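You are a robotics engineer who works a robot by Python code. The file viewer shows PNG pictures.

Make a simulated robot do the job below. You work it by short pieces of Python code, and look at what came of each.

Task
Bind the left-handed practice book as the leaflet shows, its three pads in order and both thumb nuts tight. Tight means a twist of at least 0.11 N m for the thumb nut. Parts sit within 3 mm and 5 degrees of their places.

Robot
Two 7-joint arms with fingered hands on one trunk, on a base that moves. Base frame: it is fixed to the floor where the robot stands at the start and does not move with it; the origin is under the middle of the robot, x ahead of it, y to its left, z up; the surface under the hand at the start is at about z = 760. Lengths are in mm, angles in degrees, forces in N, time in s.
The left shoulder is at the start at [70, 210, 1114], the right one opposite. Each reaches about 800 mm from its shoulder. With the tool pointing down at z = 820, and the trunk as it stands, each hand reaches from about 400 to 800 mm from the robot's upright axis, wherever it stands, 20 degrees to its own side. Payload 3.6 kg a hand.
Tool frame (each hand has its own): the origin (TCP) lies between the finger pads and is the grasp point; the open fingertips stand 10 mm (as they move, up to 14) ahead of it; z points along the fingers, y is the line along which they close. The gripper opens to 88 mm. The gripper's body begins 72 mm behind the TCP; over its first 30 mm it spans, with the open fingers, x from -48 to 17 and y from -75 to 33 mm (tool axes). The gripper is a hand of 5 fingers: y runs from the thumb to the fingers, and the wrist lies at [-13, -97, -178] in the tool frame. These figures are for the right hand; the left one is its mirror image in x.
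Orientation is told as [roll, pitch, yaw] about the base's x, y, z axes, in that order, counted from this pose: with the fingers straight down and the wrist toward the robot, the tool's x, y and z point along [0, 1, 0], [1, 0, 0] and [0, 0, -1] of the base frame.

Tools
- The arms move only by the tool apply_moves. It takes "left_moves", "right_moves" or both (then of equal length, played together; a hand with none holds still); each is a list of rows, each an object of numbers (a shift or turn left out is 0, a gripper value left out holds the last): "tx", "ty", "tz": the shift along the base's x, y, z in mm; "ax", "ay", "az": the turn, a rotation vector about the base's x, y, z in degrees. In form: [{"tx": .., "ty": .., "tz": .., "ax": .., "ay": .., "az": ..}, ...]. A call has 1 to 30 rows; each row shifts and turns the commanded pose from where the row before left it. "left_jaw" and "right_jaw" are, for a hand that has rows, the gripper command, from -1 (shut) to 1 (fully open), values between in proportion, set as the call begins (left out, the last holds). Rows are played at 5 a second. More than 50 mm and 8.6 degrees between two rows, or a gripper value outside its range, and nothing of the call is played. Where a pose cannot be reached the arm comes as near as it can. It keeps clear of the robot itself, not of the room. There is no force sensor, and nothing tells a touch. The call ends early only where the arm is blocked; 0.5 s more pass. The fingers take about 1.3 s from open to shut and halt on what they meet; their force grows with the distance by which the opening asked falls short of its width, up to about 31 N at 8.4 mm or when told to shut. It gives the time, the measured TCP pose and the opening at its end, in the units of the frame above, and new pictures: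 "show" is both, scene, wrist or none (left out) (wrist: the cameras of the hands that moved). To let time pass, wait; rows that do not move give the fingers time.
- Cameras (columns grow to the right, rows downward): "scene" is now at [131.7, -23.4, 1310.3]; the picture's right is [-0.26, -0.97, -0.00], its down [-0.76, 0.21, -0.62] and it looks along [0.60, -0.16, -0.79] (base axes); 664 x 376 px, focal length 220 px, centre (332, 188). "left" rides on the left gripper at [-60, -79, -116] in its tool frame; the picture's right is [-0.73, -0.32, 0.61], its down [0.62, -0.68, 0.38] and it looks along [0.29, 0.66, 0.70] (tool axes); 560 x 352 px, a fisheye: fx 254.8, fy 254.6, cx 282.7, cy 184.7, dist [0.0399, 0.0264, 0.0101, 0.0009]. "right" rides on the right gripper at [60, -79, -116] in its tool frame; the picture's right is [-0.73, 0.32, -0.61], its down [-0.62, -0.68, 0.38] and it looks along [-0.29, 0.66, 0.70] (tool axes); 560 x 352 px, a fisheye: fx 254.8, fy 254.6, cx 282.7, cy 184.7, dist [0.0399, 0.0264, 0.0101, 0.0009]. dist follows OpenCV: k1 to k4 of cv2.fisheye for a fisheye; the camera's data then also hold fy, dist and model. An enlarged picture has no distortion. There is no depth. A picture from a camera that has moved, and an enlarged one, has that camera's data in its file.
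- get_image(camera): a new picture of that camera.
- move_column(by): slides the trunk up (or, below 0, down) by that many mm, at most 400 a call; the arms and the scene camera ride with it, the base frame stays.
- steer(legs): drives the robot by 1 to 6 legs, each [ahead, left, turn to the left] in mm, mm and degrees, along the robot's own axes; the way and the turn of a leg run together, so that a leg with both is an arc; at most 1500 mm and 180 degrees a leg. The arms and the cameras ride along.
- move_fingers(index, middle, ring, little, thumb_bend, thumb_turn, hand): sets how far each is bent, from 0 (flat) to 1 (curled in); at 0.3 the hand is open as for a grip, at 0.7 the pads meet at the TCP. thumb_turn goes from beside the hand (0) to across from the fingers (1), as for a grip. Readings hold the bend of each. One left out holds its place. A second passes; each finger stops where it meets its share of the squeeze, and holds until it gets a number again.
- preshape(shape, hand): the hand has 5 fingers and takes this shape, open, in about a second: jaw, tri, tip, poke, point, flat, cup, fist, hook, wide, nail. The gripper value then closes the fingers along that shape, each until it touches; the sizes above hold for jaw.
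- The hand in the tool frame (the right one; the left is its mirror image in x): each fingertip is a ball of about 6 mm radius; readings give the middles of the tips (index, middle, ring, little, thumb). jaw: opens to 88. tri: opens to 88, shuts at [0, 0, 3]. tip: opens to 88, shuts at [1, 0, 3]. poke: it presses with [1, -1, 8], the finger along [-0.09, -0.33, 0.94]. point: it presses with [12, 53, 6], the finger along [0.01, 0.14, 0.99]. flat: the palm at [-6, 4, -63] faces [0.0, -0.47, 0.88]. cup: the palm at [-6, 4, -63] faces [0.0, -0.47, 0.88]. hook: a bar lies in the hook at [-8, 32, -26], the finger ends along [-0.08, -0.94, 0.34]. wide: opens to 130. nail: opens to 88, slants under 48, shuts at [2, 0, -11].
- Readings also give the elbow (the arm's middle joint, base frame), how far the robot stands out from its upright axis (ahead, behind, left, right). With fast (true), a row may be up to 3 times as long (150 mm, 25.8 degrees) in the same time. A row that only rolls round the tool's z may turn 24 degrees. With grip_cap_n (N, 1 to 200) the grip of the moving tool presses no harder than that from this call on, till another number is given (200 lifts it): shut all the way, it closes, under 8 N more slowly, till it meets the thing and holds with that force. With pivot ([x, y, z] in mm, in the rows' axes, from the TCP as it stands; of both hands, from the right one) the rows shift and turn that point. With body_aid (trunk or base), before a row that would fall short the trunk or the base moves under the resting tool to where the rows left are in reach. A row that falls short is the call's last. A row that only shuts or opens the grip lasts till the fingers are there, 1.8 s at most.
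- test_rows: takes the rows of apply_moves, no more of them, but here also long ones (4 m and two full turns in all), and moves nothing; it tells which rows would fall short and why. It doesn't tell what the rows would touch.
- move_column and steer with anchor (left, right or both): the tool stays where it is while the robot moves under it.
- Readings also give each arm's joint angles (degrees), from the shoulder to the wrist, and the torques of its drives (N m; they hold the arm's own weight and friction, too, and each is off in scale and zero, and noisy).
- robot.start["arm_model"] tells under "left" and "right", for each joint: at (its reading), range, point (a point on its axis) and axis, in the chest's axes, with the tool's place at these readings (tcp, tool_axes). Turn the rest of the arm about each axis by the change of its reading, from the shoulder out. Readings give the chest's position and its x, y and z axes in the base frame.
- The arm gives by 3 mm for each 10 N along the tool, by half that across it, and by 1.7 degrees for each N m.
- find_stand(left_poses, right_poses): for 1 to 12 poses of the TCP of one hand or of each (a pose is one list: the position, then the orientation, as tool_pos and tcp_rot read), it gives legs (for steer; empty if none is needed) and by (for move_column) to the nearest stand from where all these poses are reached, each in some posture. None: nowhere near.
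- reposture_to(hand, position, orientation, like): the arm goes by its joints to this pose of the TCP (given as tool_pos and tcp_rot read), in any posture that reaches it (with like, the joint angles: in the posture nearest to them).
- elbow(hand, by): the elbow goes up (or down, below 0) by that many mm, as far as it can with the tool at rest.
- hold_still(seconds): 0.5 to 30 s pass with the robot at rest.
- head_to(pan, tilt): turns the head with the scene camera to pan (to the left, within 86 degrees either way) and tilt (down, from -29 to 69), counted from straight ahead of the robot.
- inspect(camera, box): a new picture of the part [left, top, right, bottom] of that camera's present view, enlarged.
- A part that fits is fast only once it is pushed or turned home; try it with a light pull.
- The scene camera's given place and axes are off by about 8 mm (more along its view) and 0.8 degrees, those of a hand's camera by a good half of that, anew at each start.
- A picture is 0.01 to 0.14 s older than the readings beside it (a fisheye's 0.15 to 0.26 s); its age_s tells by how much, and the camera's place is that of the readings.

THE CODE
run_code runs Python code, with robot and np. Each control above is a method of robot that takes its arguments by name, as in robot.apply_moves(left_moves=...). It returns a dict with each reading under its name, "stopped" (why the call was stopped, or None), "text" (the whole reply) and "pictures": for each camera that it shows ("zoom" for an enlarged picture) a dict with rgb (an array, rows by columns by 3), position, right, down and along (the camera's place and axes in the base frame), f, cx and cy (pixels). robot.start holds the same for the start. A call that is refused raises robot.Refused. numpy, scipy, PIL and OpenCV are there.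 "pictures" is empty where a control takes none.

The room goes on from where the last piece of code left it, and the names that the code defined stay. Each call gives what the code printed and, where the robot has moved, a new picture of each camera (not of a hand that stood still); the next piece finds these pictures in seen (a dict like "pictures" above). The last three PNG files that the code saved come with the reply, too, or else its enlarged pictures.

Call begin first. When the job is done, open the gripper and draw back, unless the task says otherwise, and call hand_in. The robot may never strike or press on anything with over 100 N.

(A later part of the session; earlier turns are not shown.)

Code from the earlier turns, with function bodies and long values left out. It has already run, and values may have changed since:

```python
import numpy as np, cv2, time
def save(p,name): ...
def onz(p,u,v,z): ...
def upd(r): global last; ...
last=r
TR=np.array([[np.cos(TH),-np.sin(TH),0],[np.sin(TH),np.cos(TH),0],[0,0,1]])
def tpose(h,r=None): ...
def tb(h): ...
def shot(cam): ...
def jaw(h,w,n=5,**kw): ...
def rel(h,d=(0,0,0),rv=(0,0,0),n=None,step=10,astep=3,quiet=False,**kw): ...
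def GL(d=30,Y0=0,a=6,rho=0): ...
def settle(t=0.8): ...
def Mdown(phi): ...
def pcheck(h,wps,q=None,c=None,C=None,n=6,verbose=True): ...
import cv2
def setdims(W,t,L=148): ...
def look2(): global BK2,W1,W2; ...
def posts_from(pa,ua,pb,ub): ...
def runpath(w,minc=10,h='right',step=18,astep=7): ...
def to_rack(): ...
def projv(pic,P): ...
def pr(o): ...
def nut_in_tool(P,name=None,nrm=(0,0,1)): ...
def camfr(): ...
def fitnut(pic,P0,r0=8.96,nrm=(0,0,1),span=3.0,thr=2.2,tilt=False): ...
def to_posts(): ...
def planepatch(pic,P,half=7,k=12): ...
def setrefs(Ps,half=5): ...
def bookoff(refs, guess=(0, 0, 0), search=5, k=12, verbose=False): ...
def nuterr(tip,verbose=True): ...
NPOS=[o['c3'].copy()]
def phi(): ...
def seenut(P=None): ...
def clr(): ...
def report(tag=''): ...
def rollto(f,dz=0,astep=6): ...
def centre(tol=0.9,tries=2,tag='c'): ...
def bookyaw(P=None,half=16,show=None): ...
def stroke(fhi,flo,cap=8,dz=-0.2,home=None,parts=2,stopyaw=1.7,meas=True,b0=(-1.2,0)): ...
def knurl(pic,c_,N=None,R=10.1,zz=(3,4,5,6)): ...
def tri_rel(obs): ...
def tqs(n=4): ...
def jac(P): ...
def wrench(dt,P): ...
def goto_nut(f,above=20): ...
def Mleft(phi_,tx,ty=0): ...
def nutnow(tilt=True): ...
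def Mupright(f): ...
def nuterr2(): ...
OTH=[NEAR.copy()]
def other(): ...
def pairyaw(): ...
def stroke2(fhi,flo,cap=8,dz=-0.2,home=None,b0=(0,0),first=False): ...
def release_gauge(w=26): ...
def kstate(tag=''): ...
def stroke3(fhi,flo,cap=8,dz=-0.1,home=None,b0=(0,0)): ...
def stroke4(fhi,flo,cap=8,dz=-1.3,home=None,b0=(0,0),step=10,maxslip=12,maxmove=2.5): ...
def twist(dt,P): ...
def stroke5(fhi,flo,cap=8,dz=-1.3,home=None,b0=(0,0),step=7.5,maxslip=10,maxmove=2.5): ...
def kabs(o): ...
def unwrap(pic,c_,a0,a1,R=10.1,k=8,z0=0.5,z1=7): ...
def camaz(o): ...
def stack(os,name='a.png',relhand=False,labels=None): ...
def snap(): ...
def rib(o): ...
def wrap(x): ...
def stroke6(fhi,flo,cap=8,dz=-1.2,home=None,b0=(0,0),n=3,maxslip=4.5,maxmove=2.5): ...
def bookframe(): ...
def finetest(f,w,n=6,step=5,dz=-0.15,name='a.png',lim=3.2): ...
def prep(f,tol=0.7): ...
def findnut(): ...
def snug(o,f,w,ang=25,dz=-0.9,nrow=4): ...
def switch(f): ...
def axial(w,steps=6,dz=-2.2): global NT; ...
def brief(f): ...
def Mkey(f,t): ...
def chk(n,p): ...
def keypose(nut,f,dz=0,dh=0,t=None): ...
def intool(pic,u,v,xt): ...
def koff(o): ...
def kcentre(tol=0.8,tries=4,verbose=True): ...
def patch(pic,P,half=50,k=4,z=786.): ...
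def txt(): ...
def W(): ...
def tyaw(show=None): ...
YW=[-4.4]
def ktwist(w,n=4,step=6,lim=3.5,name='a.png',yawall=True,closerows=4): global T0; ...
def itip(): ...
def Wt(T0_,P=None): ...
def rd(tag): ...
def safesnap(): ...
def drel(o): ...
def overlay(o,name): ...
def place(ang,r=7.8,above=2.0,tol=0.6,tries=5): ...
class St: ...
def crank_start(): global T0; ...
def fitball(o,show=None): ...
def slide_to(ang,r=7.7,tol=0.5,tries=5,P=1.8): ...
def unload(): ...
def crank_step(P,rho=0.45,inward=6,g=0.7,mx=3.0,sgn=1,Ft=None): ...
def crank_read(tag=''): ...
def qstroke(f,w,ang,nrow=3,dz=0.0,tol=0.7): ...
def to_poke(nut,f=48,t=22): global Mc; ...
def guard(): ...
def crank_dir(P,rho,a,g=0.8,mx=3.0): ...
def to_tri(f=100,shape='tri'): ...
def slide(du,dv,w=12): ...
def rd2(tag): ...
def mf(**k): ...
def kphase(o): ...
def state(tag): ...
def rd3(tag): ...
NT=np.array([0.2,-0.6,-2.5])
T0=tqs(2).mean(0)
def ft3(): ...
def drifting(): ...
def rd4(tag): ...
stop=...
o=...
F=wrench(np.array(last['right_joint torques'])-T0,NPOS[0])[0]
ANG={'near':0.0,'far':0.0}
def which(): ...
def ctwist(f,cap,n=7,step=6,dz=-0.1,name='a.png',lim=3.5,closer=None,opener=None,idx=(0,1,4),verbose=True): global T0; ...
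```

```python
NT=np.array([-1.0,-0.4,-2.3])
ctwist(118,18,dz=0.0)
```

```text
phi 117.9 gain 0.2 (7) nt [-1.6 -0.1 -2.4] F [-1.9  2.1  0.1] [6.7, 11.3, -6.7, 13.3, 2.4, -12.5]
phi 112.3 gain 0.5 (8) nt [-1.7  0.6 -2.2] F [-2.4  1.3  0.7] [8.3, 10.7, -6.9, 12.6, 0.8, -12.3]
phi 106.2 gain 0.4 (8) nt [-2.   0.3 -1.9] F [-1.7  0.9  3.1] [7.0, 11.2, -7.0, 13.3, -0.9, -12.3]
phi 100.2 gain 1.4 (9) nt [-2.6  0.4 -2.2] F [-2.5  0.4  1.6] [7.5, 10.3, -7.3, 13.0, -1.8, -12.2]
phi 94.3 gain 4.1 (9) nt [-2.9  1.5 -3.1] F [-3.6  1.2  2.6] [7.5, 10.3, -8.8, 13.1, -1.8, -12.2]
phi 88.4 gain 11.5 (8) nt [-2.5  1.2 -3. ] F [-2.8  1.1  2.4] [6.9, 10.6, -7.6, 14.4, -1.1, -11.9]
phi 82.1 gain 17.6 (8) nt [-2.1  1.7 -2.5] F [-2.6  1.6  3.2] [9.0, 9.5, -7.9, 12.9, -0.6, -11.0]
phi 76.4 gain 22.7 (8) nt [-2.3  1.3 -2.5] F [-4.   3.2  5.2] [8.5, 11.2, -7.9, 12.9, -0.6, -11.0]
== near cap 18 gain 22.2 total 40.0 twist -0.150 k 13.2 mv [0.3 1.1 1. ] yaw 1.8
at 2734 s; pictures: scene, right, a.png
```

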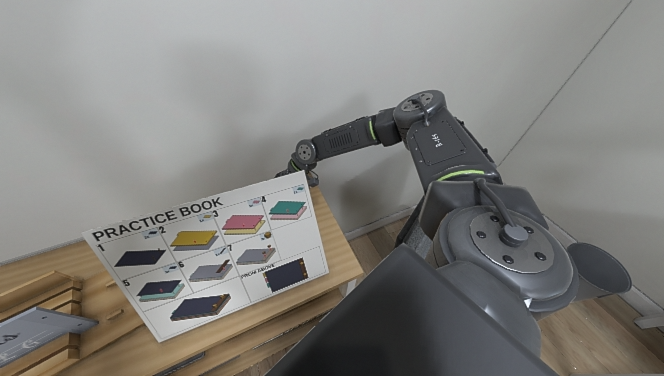

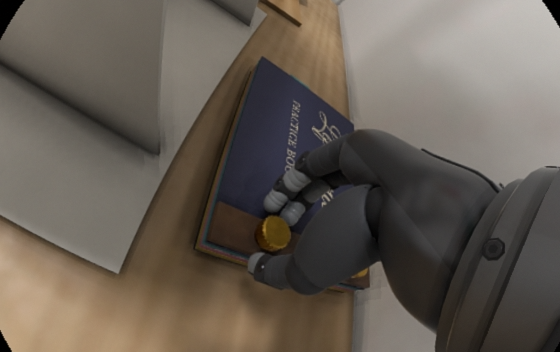

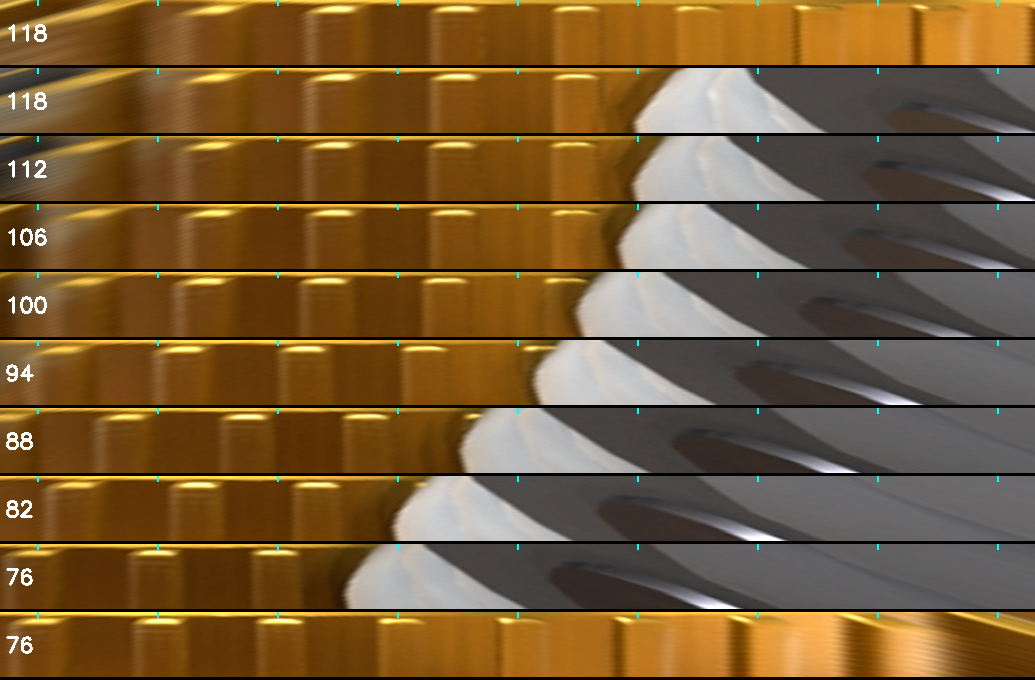

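```python
NT=np.array([-0.7,-0.4,-2.5])
for k in range(3):
    if not ctwist(118,18,dz=0.12): break
```

```text
phi 117.7 gain 0.1 (8) nt [-2.   0.8 -3.3] F [-1.2  0.5 -0.2] [6.1, 11.1, -7.7, 14.1, 0.3, -12.9]
phi 111.9 gain 0.2 (9) nt [-1.7 -0.4 -3. ] F [-2.4  2.6  0.8] [7.7, 11.5, -7.2, 12.6, -1.4, -12.7]
phi 105.9 gain 0.5 (9) nt [-1.5 -0.6 -2. ] F [-1.   1.4 -0. ] [6.6, 11.5, -7.2, 12.6, -2.2, -12.6]
phi 99.9 gain 1.1 (8) nt [-2.2  0.2 -2.1] F [-1.7  1.3  0.2] [6.6, 11.5, -7.9, 13.2, -2.8, -12.2]
phi 93.8 gain 1.9 (9) nt [-2.  -0.1 -2.6] F [-2.5  0.4 -0.8] [6.6, 11.5, -7.9, 13.2, -2.8, -12.2]
phi 87.8 gain 6.7 (9) nt [-2.3  0.7 -1.8] F [-0.2  1.1  1.4] [7.8, 10.1, -7.9, 13.2, -2.8, -12.2]
phi 81.9 gain 14.0 (9) nt [-3.1  0.7 -1.3] F [-0.6  1.6  0.4] [7.1, 11.1, -7.9, 13.2, -1.8, -12.2]
phi 76.3 gain 21.6 (8) nt [-2.4  0.5 -1.1] F [-1.4  2.4  0.9] [6.8, 10.5, -7.9, 13.2, -0.7, -12.4]
== near cap 18 gain 21.2 total 61.2 twist -0.165 k 7.0 mv [-0.1 -0.1  0.8] yaw 1.8
phi 117.8 gain 0.2 (8) nt [-0.4  0.1 -3.6] F [-0.7  2.  -0.3] [7.0, 12.7, -8.2, 11.8, -0.1, -13.2]
phi 111.8 gain 1.0 (9) nt [-0.4 -1.  -2.9] F [-0.7  2.2 -1.2] [7.0, 12.7, -8.2, 11.8, -1.0, -13.0]
phi 105.7 gain 0.8 (9) nt [-0.4  0.5 -2.2] F [-0.6 -1.1 -2.1] [7.0, 12.7, -7.2, 11.8, -2.0, -12.0]
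phi 99.6 gain 1.5 (9) nt [-0.7  0.7 -2. ] F [-0.2  1.1 -1.9] [7.0, 12.7, -8.7, 10.6, -1.9, -11.8]
phi 93.9 gain 5.6 (9) nt [ 0.3  0.2 -2.5] F [ 0.3  0.9 -1. ] [7.5, 12.7, -7.6, 10.9, -1.9, -11.8]
phi 88.0 gain 7.4 (9) nt [ 3.   0.2 -2.7] F [-1.1  0.7 -1.1] [7.1, 13.3, -8.0, 8.7, 0.4, -12.7]
drifting
== near cap 18 gain 4.0 total 65.2 twist -0.174 k 2.8 mv [-3.9 -0.2 -1.2] yaw 0.6
phi 117.5 gain -0.0 (8) nt [-0.8  1.  -1.9] F [-0.8 -0.3 -0.7] [7.7, 12.6, -6.5, 12.9, 0.7, -11.9]
phi 111.8 gain 0.0 (8) nt [-0.6  0.1 -1.8] F [-2.   0.  -0.7] [7.7, 12.6, -7.7, 12.6, -0.1, -12.1]
phi 105.8 gain 0.4 (9) nt [-0.5  0.8 -1.1] F [-3.4  1.1  0.3] [7.7, 11.3, -7.7, 12.6, -1.8, -12.3]
phi 99.9 gain 0.6 (9) nt [-1.7  0.7 -1.4] F [-3.4  1.4  0.8] [7.7, 11.3, -6.6, 13.4, -1.5, -12.3]
phi 93.7 gain 3.1 (9) nt [-2.1  1.1 -1.5] F [-3.7  1.2  1. ] [7.7, 11.3, -6.6, 13.4, -1.5, -12.3]
phi 87.9 gain 11.1 (9) nt [-0.2  0.4 -1. ] F [-1.7  1.  -1.2] [7.8, 11.8, -6.6, 13.4, 0.5, -12.5]
phi 82.1 gain 15.7 (9) nt [ 0.5  0.7 -1.2] F [-2.2  3.1 -0.7] [7.8, 11.8, -8.0, 12.0, 0.5, -12.5]
unseen [7.1, 10.5, 2.8, -8.9, 11.0, 2.5, 7.3, -11.2, 1.2]
LOST
at 2784 s; pictures: scene, right, a.png
```

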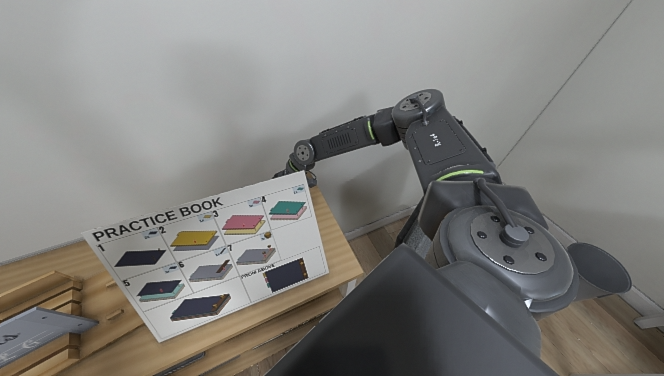

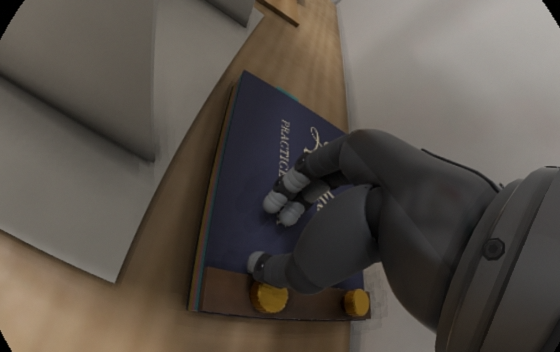

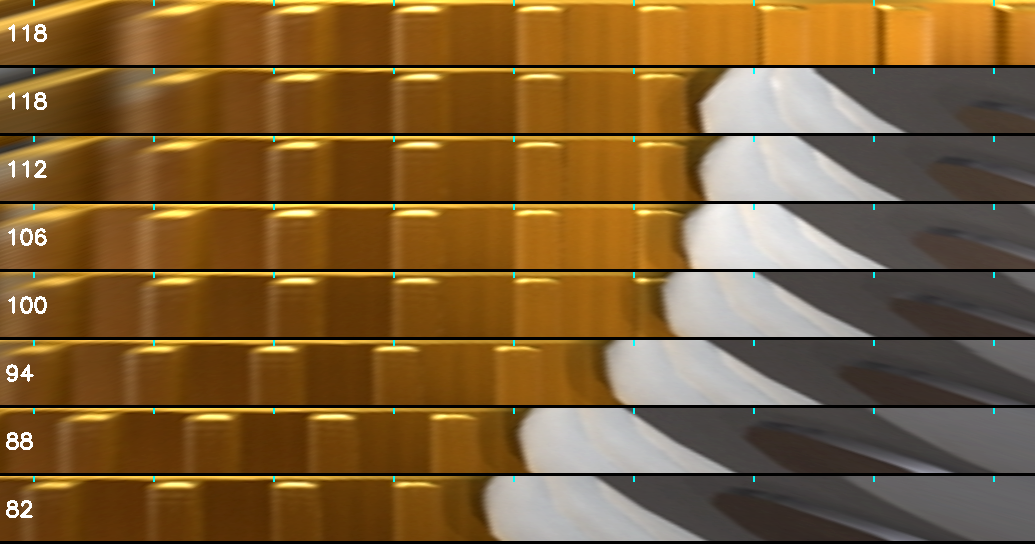

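```python
ANG['near']+=15
rel('right',(0,0,30),n=4,quiet=True); rel('right',(0,-30,5),(0,0,15),n=5,quiet=True); settle(0.5)
pic=shot('right'); save(pic,'r.png'); tb('right')
```

```text
right T [ 628.67 -571.11  840.8 ] z [-0.  0. -1.] y [-0.01  1.    0.  ] w 27.3 q [81.7, 55.1, -106.3, 81.3, 126.7, -46.1, -69.4] elb [ 429. -830. 1138.] chest [  52. -477. 1175.] (63, 'leaf', 'cam')
at 2787 s; pictures: scene, right, r.png
```

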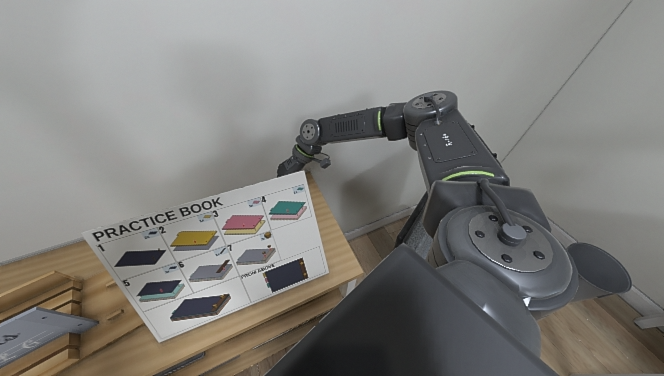

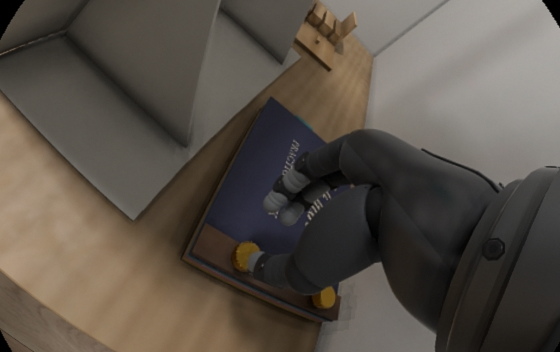

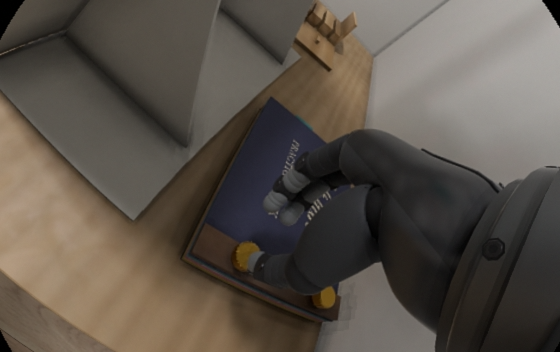

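```python
print(onz(pic,247,256,807.7),onz(pic,325,295,807.7),onz(pic,184,258,792.5),onz(pic,272,98,786),onz(pic,340,315,792.5))
NPOS[0]=onz(pic,247,256,807.7); OTH[0]=onz(pic,325,295,807.7)
rel('right',(0,-16,0),n=2,quiet=True); settle(0.5)
print(findnut(),NPOS,other(),OTH,pairyaw())
save(shot('right'),'r.png')
```

```text
[ 633.84 -577.85  807.7 ] [ 711.37 -568.58  807.7 ] [ 600.59 -599.06  792.5 ] [ 582.86 -386.09  786.  ] [ 750.94 -569.81  792.5 ]
True [array([ 636.14, -575.78,  808.54])] False [array([ 711.37, -568.58,  807.7 ])] 5.5
at 2789 s; pictures: scene, right, r.png
```

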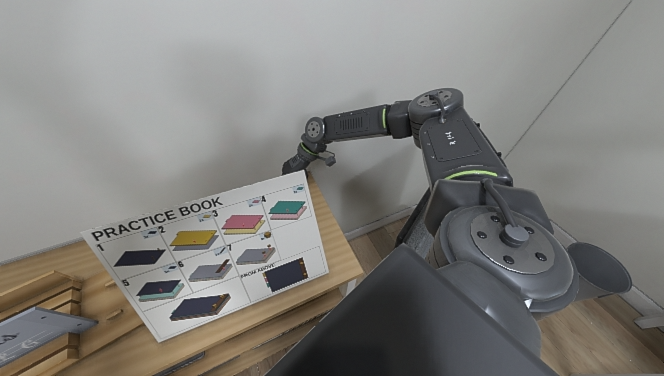

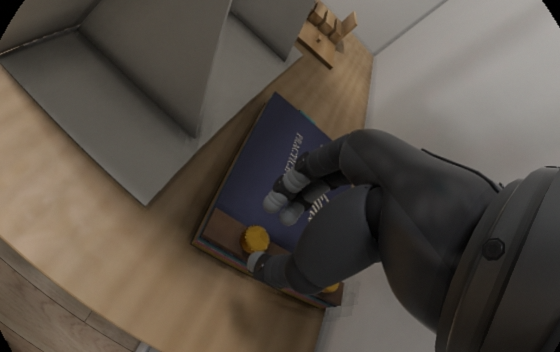

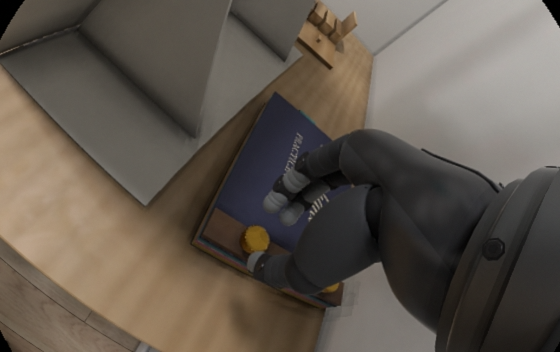

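```python
def slide(du,dv,cap=7):
    upd(robot.apply_moves(right_moves=[{}]*7,right_jaw=8/44-1,grip_cap_n=cap))
    n=int(np.ceil(np.hypot(du,dv)/3))
    p0=tpose('right')[0]
    rel('right',(du,dv,0),n=n,quiet=True)
    print(ft3().ravel().tolist())
    upd(robot.apply_moves(right_moves=[{}]*4,right_jaw=30/44-1,grip_cap_n=200)); settle(0.5)
    p,M=tpose('right'); old=NPOS[0].copy(); NPOS[0]=old+(p-p0)*[1,1,0]-1.5*np.array([du,dv,0])/np.hypot(du,dv)
    ok=findnut()
    if not ok:
        o=seenut()
        if o is not None and o['n']>50: NPOS[0]=o['c3'].copy(); ok=findnut()
    sg=np.sign(OTH[0][0]-old[0])
    yw=np.radians(YW[0]+np.degrees((du*92-dv*40*sg)/24000))
    OTH[0]=NPOS[0]+sg*80*np.array([np.cos(yw),np.sin(yw),0]); ok2=other()
    print('slid',ok,ok2,NPOS[0].round(1),OTH[0].round(1),pairyaw()); YW[0]=pairyaw()
YW[0]=5.5; OTH[0]=NPOS[0]+80*np.array([np.cos(.096),np.sin(.096),0])
NT=np.array([0,-0.4,-3.0])
goto_nut(100,above=16); centre(tol=0.8,tries=3)
slide(-4,17); centre(tol=0.9,tries=2); slide(-3,17)
```

```text
right T [ 635.38 -576.67  820.7 ] z [ 0.  0. -1.] y [-0.17  0.98 -0.  ] w 27.3 q [78.7, 51.0, -105.3, 72.7, 131.4, -52.8, -83.2] elb [ 436. -813. 1123.] chest [  51. -477. 1173.] (52, 'table', 'fing')
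[7.3, 10.3, 2.3, -8.1, 10.7, 3.5, -0.1, -16.0, 1.4]
slid True True [ 633.5 -560.5  808.7] [ 713.  -554.8  809.1] 4.1
[7.1, 12.3, 3.0, -6.3, 11.9, 2.7, 0.1, -15.0, 3.3]
slid True True [ 631.4 -546.6  807.9] [ 711.1 -543.2  808. ] 2.5
at 2813 s; pictures: scene, right, 5406_zoom.png, 5412_zoom.png, 5413_zoom.png
```

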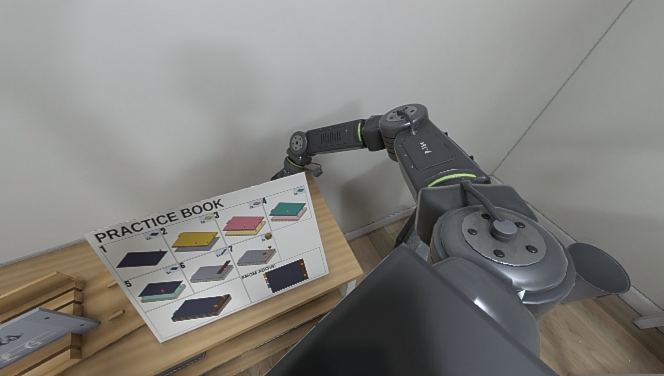

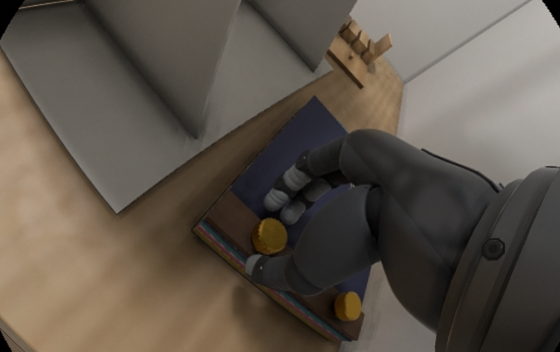

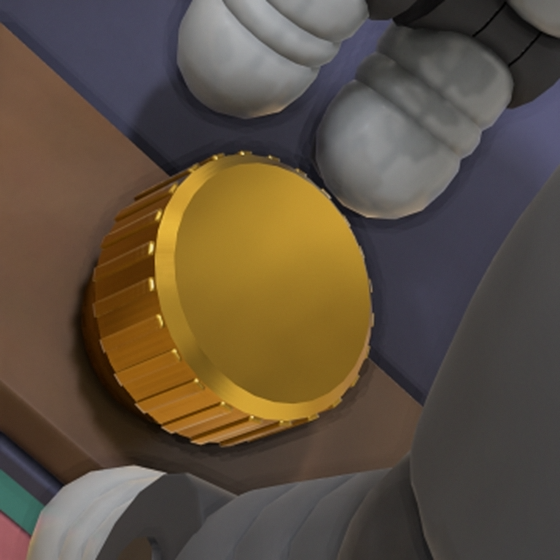

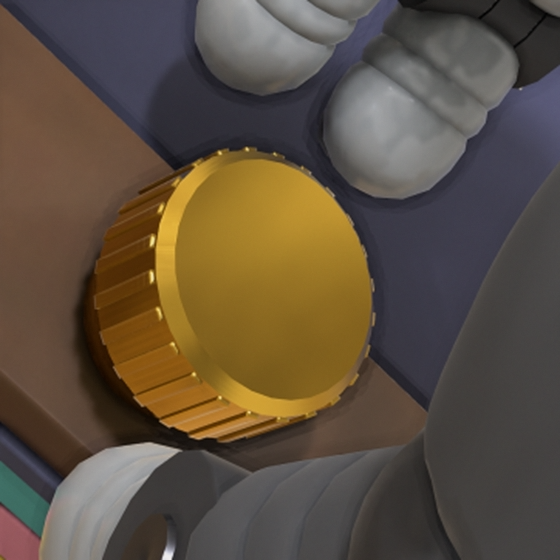

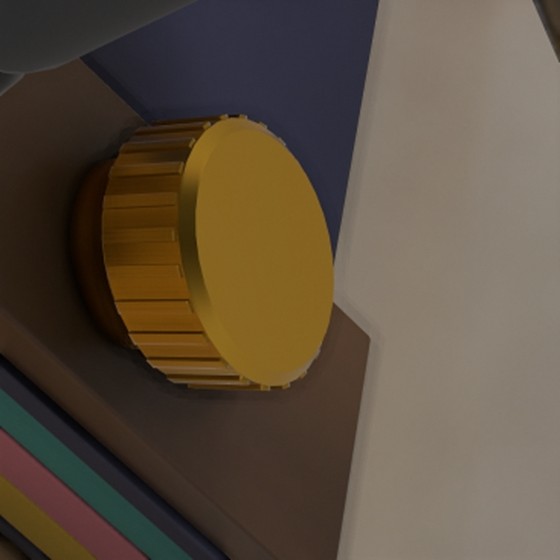

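```python
def tq_mean(n=3):
    T=[np.array(last['right_joint torques'])]
    for i in range(n-1):
        settle(0.5); T.append(np.array(last['right_joint torques']))
    return np.mean(T,0)
def tw(dt):
    r=twist(dt,NPOS[0]); return r[0] if isinstance(r,tuple) else r
def rollstep(step,dz=0):
    p,M=tpose('right'); pv=TR@(M@np.array([NT[0],NT[1],0]))
    upd(robot.apply_moves(right_moves=[{'az':-step,'tz':dz}],pivot=[float(x) for x in pv]))
def dry(f,n,step):
    if abs(phi()-f)>1: rollto(f,astep=7); settle(0.5)
    centre(tol=0.9,tries=2)
    out=[tq_mean()]
    for i in range(n):
        rollstep(step); out.append(tq_mean())
    return np.array(out)
NT=np.array([-0.8,-0.4,-3.0])
np.set_printoptions(precision=3,suppress=True,linewidth=200)
D1=dry(118,6,6); D2=dry(118,6,6)
print(D1); print(D2-D1); print([round(tw(d),3) for d in D2-D1])
```

```text
[[13.663  2.077  4.813  0.177  0.313 -0.167 -0.027]
 [13.437  1.98   4.97   0.083  0.313 -0.1   -0.013]
 [13.087  2.273  5.247  0.307  0.273 -0.04  -0.02 ]
 [12.893  2.253  5.353  0.343  0.263  0.01  -0.017]
 [12.787  2.38   5.42   0.383  0.207  0.06  -0.023]
 [12.227  1.833  5.603  0.1    0.193  0.07  -0.033]
 [12.273  1.643  5.487  0.26   0.113  0.177 -0.027]]
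[[ 0.147  0.083  0.047 -0.06  -0.007  0.013  0.013]
 [-0.113  0.263  0.047  0.21  -0.037  0.    -0.01 ]
 [-0.107  0.013  0.057 -0.263  0.03  -0.027  0.   ]
 [-0.007  0.02  -0.047 -0.027 -0.01  -0.003  0.007]
 [-0.003 -0.18   0.01  -0.023 -0.007 -0.007  0.   ]
 [ 0.227  0.293 -0.133  0.273 -0.03   0.053  0.017]
 [ 0.113  0.297 -0.023  0.043  0.01   0.007  0.007]]
[-0.021, 0.004, 0.011, -0.011, -0.001, -0.036, -0.007]
at 2841 s; pictures: scene, right, 5418_zoom.png, 5422_zoom.png, 5448_zoom.png
```

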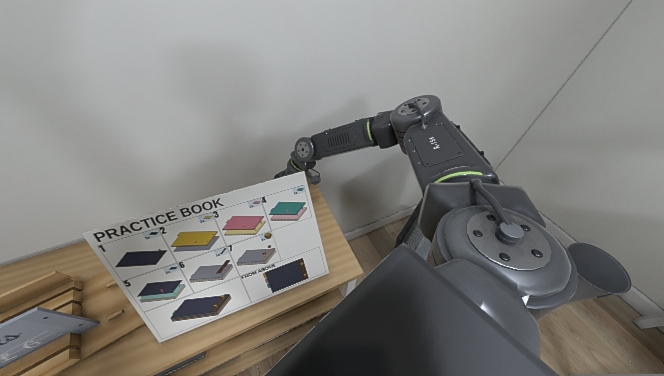

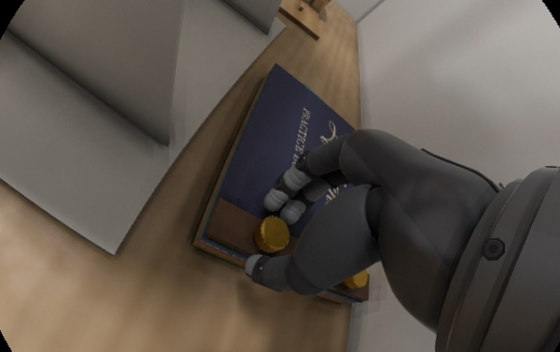

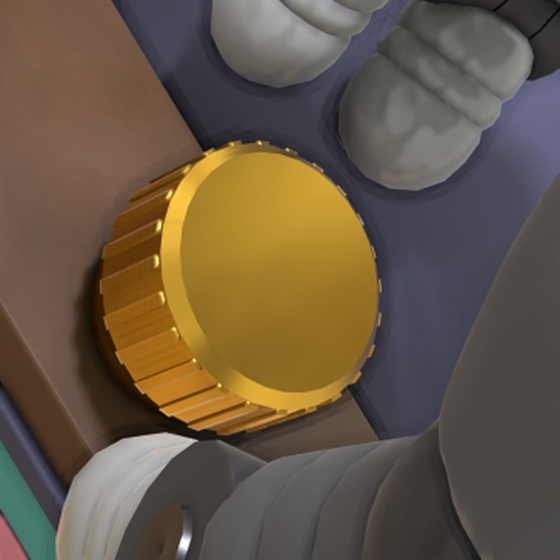

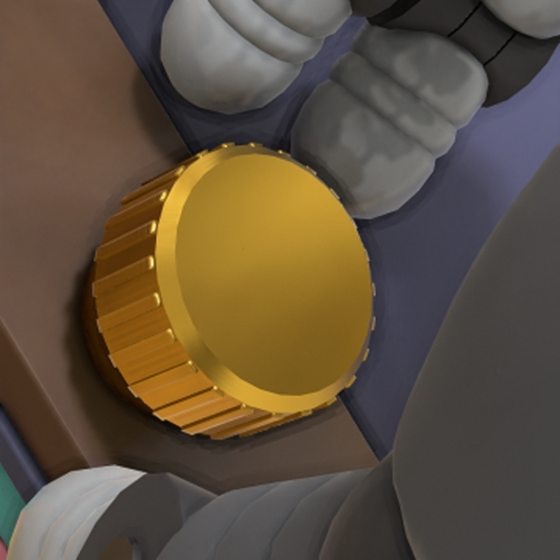

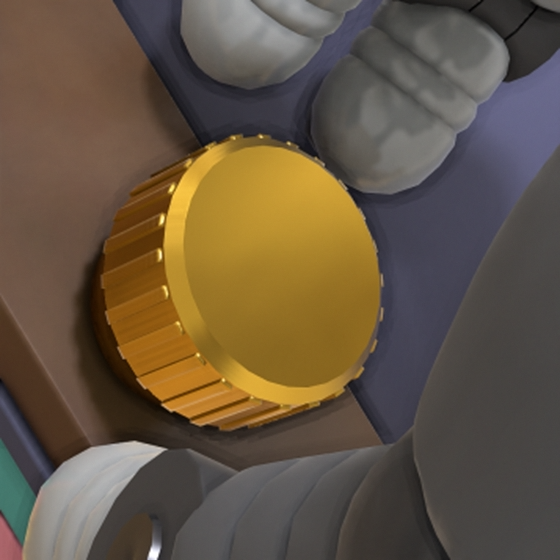

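```python
DM=(D1+D2)/2
def gtwist(f,cap,DM,step=6,n=None,dz=0.0,lim=2.8,name='a.png',Tstop=9):
    n=len(DM)-1 if n is None else n
    if abs(phi()-f)>1: rollto(f,astep=7); settle(0.5)
    centre(tol=0.6,tries=4)
    o0=snap(); NPOS[0]=o0['c3'].copy(); other(); y0=pairyaw(); prev=rib(o0)[0]; tot=0; os_=[o0]
    upd(robot.apply_moves(right_moves=[{}]*7,right_jaw=5/44-1,grip_cap_n=7))
    upd(robot.apply_moves(right_moves=[{}]*2,right_jaw=5/44-1,grip_cap_n=cap))
    log=[]; up=0
    for i in range(n+1):
        if i>0: rollstep(step,dz+up)
        Tq=tq_mean(2); dt=Tq-DM[i]; T=tw(dt); ft=ft3()
        o=safesnap()
        if o is None: print('unseen',ft.ravel().tolist()); break
        os_.append(o); p,M=tpose('right'); nt=M.T@(o['c3']-p)
        rb,sg=rib(o); d=(prev-rb+4)%15-4
        if sg>1.5: prev=rb; tot+=d
        F=M.T@wrench(dt,NPOS[0])[0][:3]
        print('phi %.1f gain %.1f T %.3f nt %s F %s dq %s'%(o['f'],tot,T,nt.round(1),F.round(1),dt[4:].round(2)),ft[:,:2].ravel().tolist())
        log.append((tot,T,F[2]))
        up=-0.7 if F[2]<-0.3 or nt[2]>-2.2 else 0
        if ft[:2,1].min()<9.0 or ft[2,1]>-9.5 or abs(nt[0]-NT[0])>lim or nt[2]>-1.4: print('drifting'); break
        if -T>Tstop: break
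    upd(robot.apply_moves(right_moves=[{}]*4,right_jaw=28/44-1,grip_cap_n=200))
    To=tq_mean(2)
    if not findnut(): print('LOST'); stack(os_,name); return False
    o=snap(); os_.append(o); OTH[0]=OTH[0]+o['c3']-o0['c3']; other(); y1=pairyaw(); YW[0]=y1
    d=(prev-rib(o)[0]+7.5)%15-7.5; tot+=d+(y1-y0); ANG[which()]+=tot
    print('==',which(),'cap',cap,'gain %.1f total %.1f'%(tot,ANG[which()]),'open T %.3f'%tw(To-DM[i]),'k %.1f'%((rib(o)[0]-y1)%15),'mv',(o['c3']-o0['c3']).round(1),'yaw',y1)
    GL.append((which(),ANG[which()],log))
    stack(os_,name); return True
GL=[]
gtwist(118,16,DM)
```

```text
phi 117.6 gain 0.0 T -0.005 nt [ 0.6 -0.4 -2.9] F [ 0.  1. -1.] dq [ 0.22 -0.04  0.02] [7.9, 12.0, -6.4, 11.4, 0.1, -13.0]
phi 111.8 gain 0.1 T -0.016 nt [ 0.7  0.1 -2.8] F [0.5 1.8 0.1] dq [ 0.26 -0.09  0.04] [8.0, 11.7, -6.7, 12.2, -1.0, -12.7]
phi 105.9 gain 0.4 T -0.059 nt [-0.2 -0.4 -3.5] F [0.  1.4 0.2] dq [0.18 0.06 0.06] [8.0, 11.7, -6.7, 12.2, -2.1, -13.0]
phi 99.9 gain 1.2 T -0.083 nt [ 3.8  0.4 -3.9] F [1.7 0.3 0.1] dq [ 0.11 -0.24  0.11] [7.0, 12.9, -7.3, 9.4, 1.2, -11.7]
drifting
== near cap 16 gain 0.5 total 80.7 open T 0.017 k 9.2 mv [-2.8 -0.1 -0.4] yaw 1.7
at 2858 s; pictures: scene, right, a.png
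```

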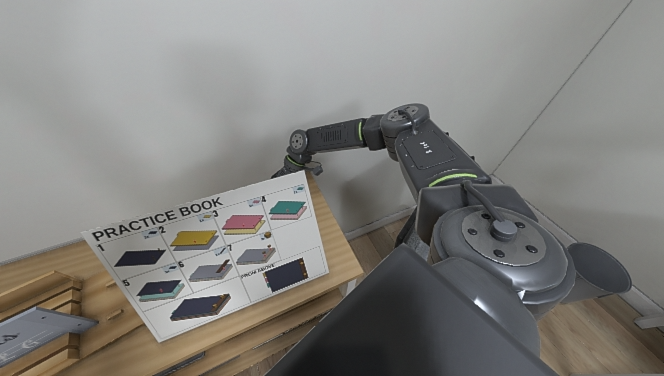

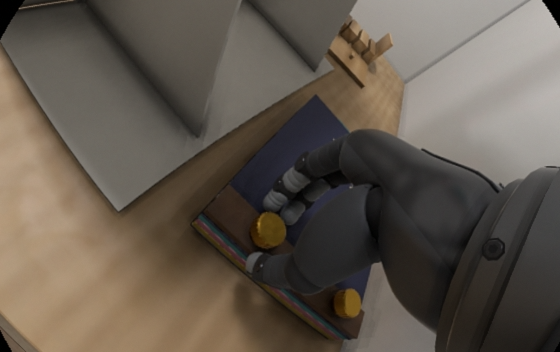

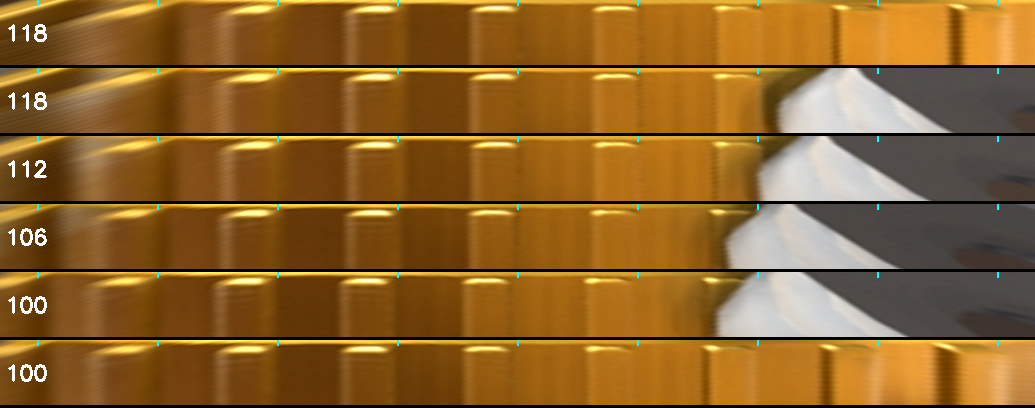

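```python
NT=np.array([-1.8,-0.3,-3.0])
gtwist(118,18,DM)
```

```text
phi 117.9 gain 0.2 T -0.002 nt [-1.4  0.4 -4. ] F [-1.7  2.3 -0.4] dq [ 0.42  0.3  -0.03] [8.3, 9.8, -7.8, 12.9, -1.2, -12.0]
phi 112.1 gain 0.2 T -0.014 nt [-2.9  0.6 -3.4] F [0.5 1.3 0.4] dq [ 0.12 -0.03  0.02] [6.7, 11.6, -7.7, 14.0, -1.8, -12.5]
phi 106.3 gain 0.6 T -0.062 nt [-2.7  1.1 -4. ] F [-1.3  0.9  0.2] dq [0.07 0.29 0.02] [6.5, 10.7, -8.0, 13.4, -2.3, -11.9]
phi 100.1 gain 0.6 T -0.068 nt [-4.5  0.8 -3.3] F [-2.4  0.7 -0.2] dq [ 0.03  0.55 -0.02] [7.0, 9.6, -7.7, 14.1, 1.3, -10.8]
phi 94.1 gain 0.7 T -0.088 nt [-5.1  0.8 -3.2] F [-0.3  1.3 -1.9] dq [0.27 0.25 0.07] [7.2, 9.3, -8.1, 14.4, -1.3, -11.3]
drifting
== near cap 18 gain 0.4 total 81.1 open T -0.010 k 9.0 mv [2.3 1.5 1.3] yaw 2.0
at 2872 s; pictures: scene, right, a.png
```

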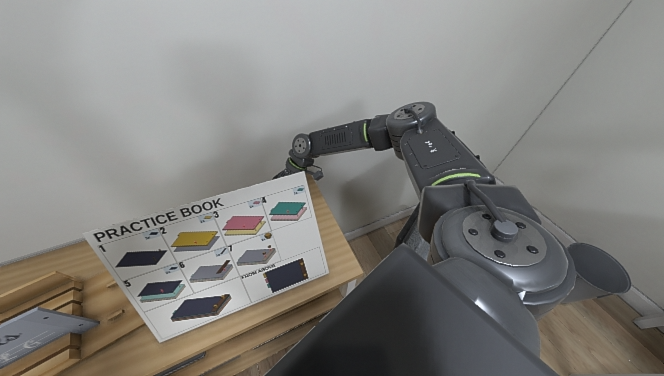

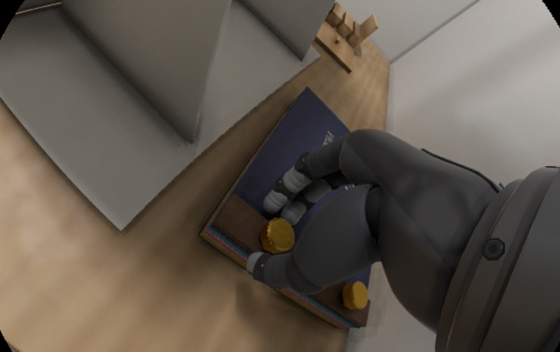

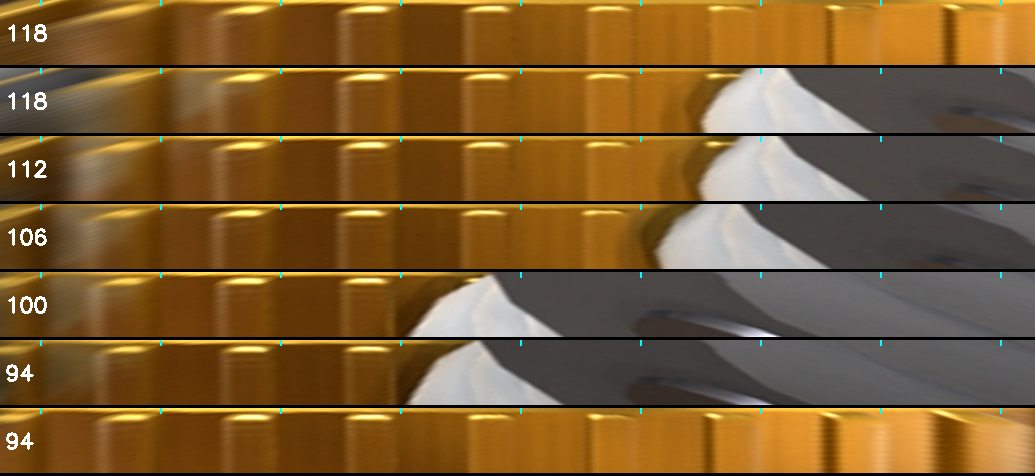

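```python
def strokerows(ang,nrow,dz): return [{}]+[{'az':-ang/nrow,'tz':dz/nrow}]*nrow
def dostroke(ang,nrow,dz,**kw):
    p,M=tpose('right'); pv=TR@(M@np.array([NT[0],NT[1],0]))
    upd(robot.apply_moves(right_moves=strokerows(ang,nrow,dz),pivot=[float(x) for x in pv],**kw))
def qdry(f,ang,nrow=4,dz=-0.5,k=2):
    out=[]
    for j in range(k):
        rollto(f,astep=7); settle(0.5); centre(tol=0.9,tries=2)
        dostroke(ang,nrow,dz); out.append(tq_mean(3))
    print('dry spread %.3f'%tw(out[-1]-out[0]))
    return np.mean(out,0)
def qs(f,cap,ang,DQ,nrow=4,dz=-0.5):
    if abs(phi()-f)>1: rollto(f,astep=7); settle(0.5)
    centre(tol=0.5,tries=4)
    o0=snap(); NPOS[0]=o0['c3'].copy(); other(); y0=pairyaw(); k0=rib(o0)[0]-y0
    p,M=tpose('right'); nt0=M.T@(o0['c3']-p)
    upd(robot.apply_moves(right_moves=[{}]*7,right_jaw=6/44-1,grip_cap_n=7))
    dostroke(ang,nrow,dz,right_jaw=6/44-1,grip_cap_n=cap)
    T1=np.array(last['right_joint torques']); ft=ft3()
    bad=ft[:2,1].min()<9.0 or ft[2,1]>-9.5 or abs(ft[2,0])>4.5
    if not bad:
        settle(0.5); T2=np.array(last['right_joint torques'])
    else: T2=T1
    upd(robot.apply_moves(right_moves=[{}]*4,right_jaw=28/44-1,grip_cap_n=200))
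    To=tq_mean(3)
    if not findnut():
        o=seenut()
        if o is None or o['n']<50: print('LOST',ft.ravel().tolist()); return False
        NPOS[0]=o['c3'].copy()
    o=snap(); OTH[0]=OTH[0]+o['c3']-o0['c3']; other(); y1=pairyaw(); YW[0]=y1; k1=rib(o)[0]-y1
    g=(k0-k1+1.5)%15-1.5; ANG[which()]+=g
    p,M=tpose('right'); nt=M.T@(o['c3']-p); ref=(DQ+To)/2
    F=M.T@wrench(T1-ref,NPOS[0])[0][:3]
    print(which(),'cap',cap,'nt0',nt0.round(1),'gain %.1f tot %.0f'%(g,ANG[which()]),'T %.3f %.3f (open %.3f)'%(tw(T1-ref),tw(T2-ref),tw(To-DQ)),'F',F.round(1),'nt',nt.round(1),ft[:,:2].ravel().tolist(),'mv',(o['c3']-o0['c3'])[:2].round(1),'yaw',y1,'BAD' if bad else '')
    QL.append((which(),ANG[which()],g,tw(T1-ref),tw(T2-ref),F[2]))
    return True
QL=[]
NT=np.array([-1.0,-0.3,-3.0])
DQ=qdry(120,32)
for k in range(3):
    if not qs(120,18,32,DQ): break
```

```text
dry spread -0.015
LOST [7.0, 7.5, 1.9, -7.9, 5.6, -0.2, 3.5, 1.4, -1.9]
at 2898 s; pictures: scene, right, 5601_zoom.png, 5608_zoom.png, 5609_zoom.png
```

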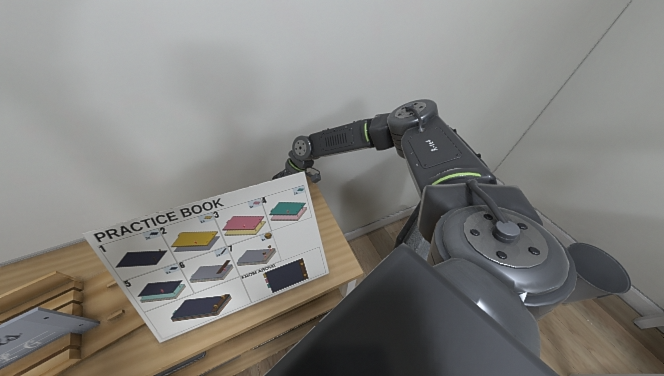

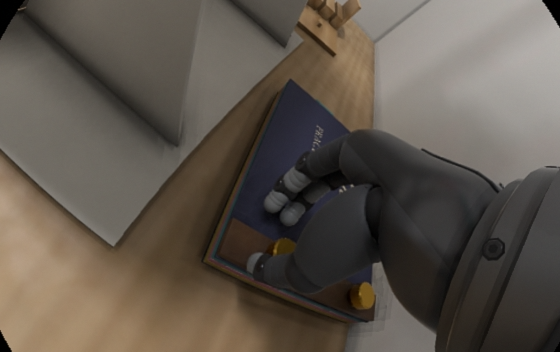

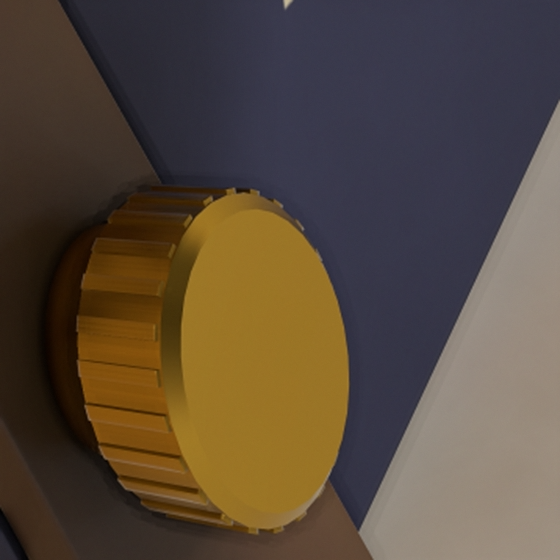

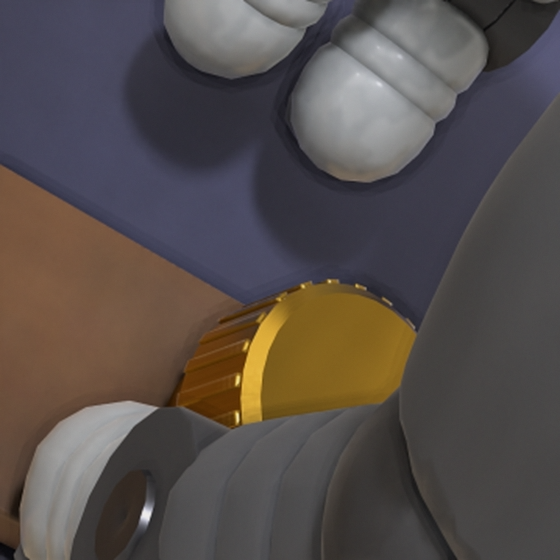

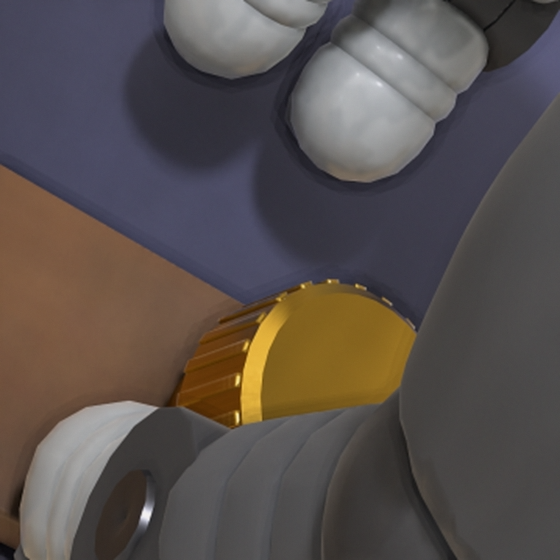

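```python
def recover(du=0,dv=-15):
    jaw('right',32,n=3,grip_cap_n=200)
    rel('right',(0,0,30),n=4,quiet=True); rel('right',(du,dv,5),(0,0,100-phi()),n=4,quiet=True); settle(0.5)
    pic=shot('right'); save(pic,'r.png')
    im=pic['rgb'].astype(float); m=((im[...,0]>95)&(im[...,2]<0.33*im[...,0])&(im[...,1]>0.55*im[...,0])).astype(np.uint8)
    n,lab,st_,cen=cv2.connectedComponentsWithStats(m)
    out=[]
    for i in range(1,n):
        if st_[i,4]>60:
            P=onz(pic,*cen[i],807.0); out.append(P); print('blob',st_[i,4],cen[i].round(),P.round(1))
    return pic,out
pic,bl=recover(8,-18)
```

```text
right width 30.5 [[6.6, 21.7, 3.1], [-7.3, 22.0, 3.6], [-20.6, -4.8, -46.8], [-31.4, -8.1, -51.8], [-0.3, -23.0, 2.7]]
blob 385 [256. 238.] [ 641.  -551.9  807. ]
blob 170 [328. 297.] [ 722.5 -545.1  807. ]
at 2903 s; pictures: scene, right, r.png
```

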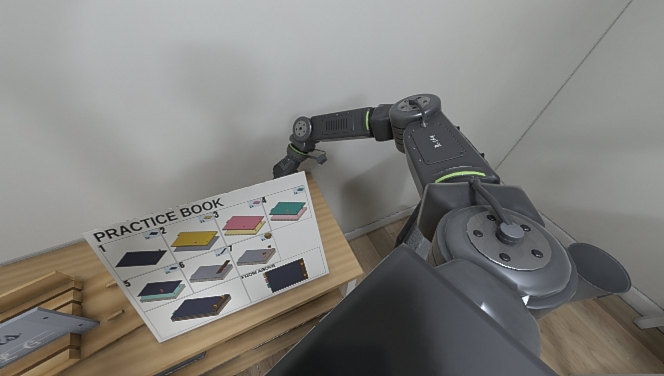

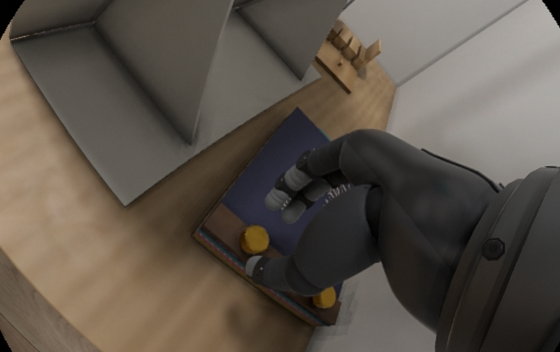

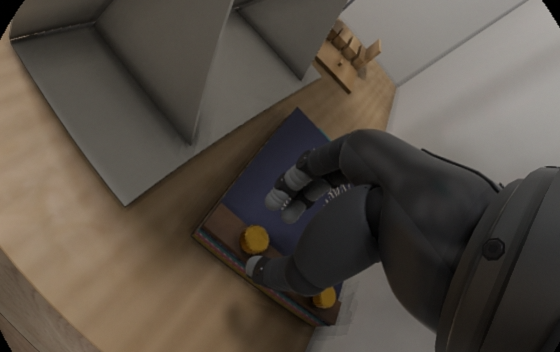

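```python
NPOS[0]=bl[0].copy(); NPOS[0][2]=807.7; OTH[0]=bl[1].copy(); OTH[0][2]=807.7; YW[0]=4.8
print(findnut(),other())
NT=np.array([0,-0.4,-3.0])
goto_nut(100,above=16); centre(tol=0.8,tries=3)
slide(-11,8)
NT=np.array([-1.1,-0.3,-3.0])
print(pcheck('right',[(NPOS[0]+NT,Mdown(70))],verbose=False))
E1=dry(106,6,6); E2=dry(106,6,6); EM=(E1+E2)/2
print([round(tw(d),3) for d in E2-E1])
```

```text
True True
right T [ 641.622 -551.759  821.4  ] z [ 0.  0. -1.] y [-0.174  0.985  0.   ] w 30.5 q [77.5, 47.0, -103.5, 69.8, 130.2, -52.8, -81.5] elb [ 445. -793. 1121.] chest [  53. -477. 1177.] (53, 'wall', 'wrist')
[8.2, 12.3, 3.5, -7.1, 10.5, 3.0, -0.2, -14.5, 3.1]
slid True True [ 630.  -543.1  807.6] [ 709.8 -540.8  807.7] 1.6
(30, 0.008479770865597118, array([  84.629,   51.492, -119.025,   86.97 ,  114.4  ,  -23.022,  -38.149]))
[-0.04, 0.005, 0.012, -0.027, -0.041, 0.059, 0.001]
at 2940 s; pictures: scene, right, 5642_zoom.png, 5646_zoom.png, 5670_zoom.png
```

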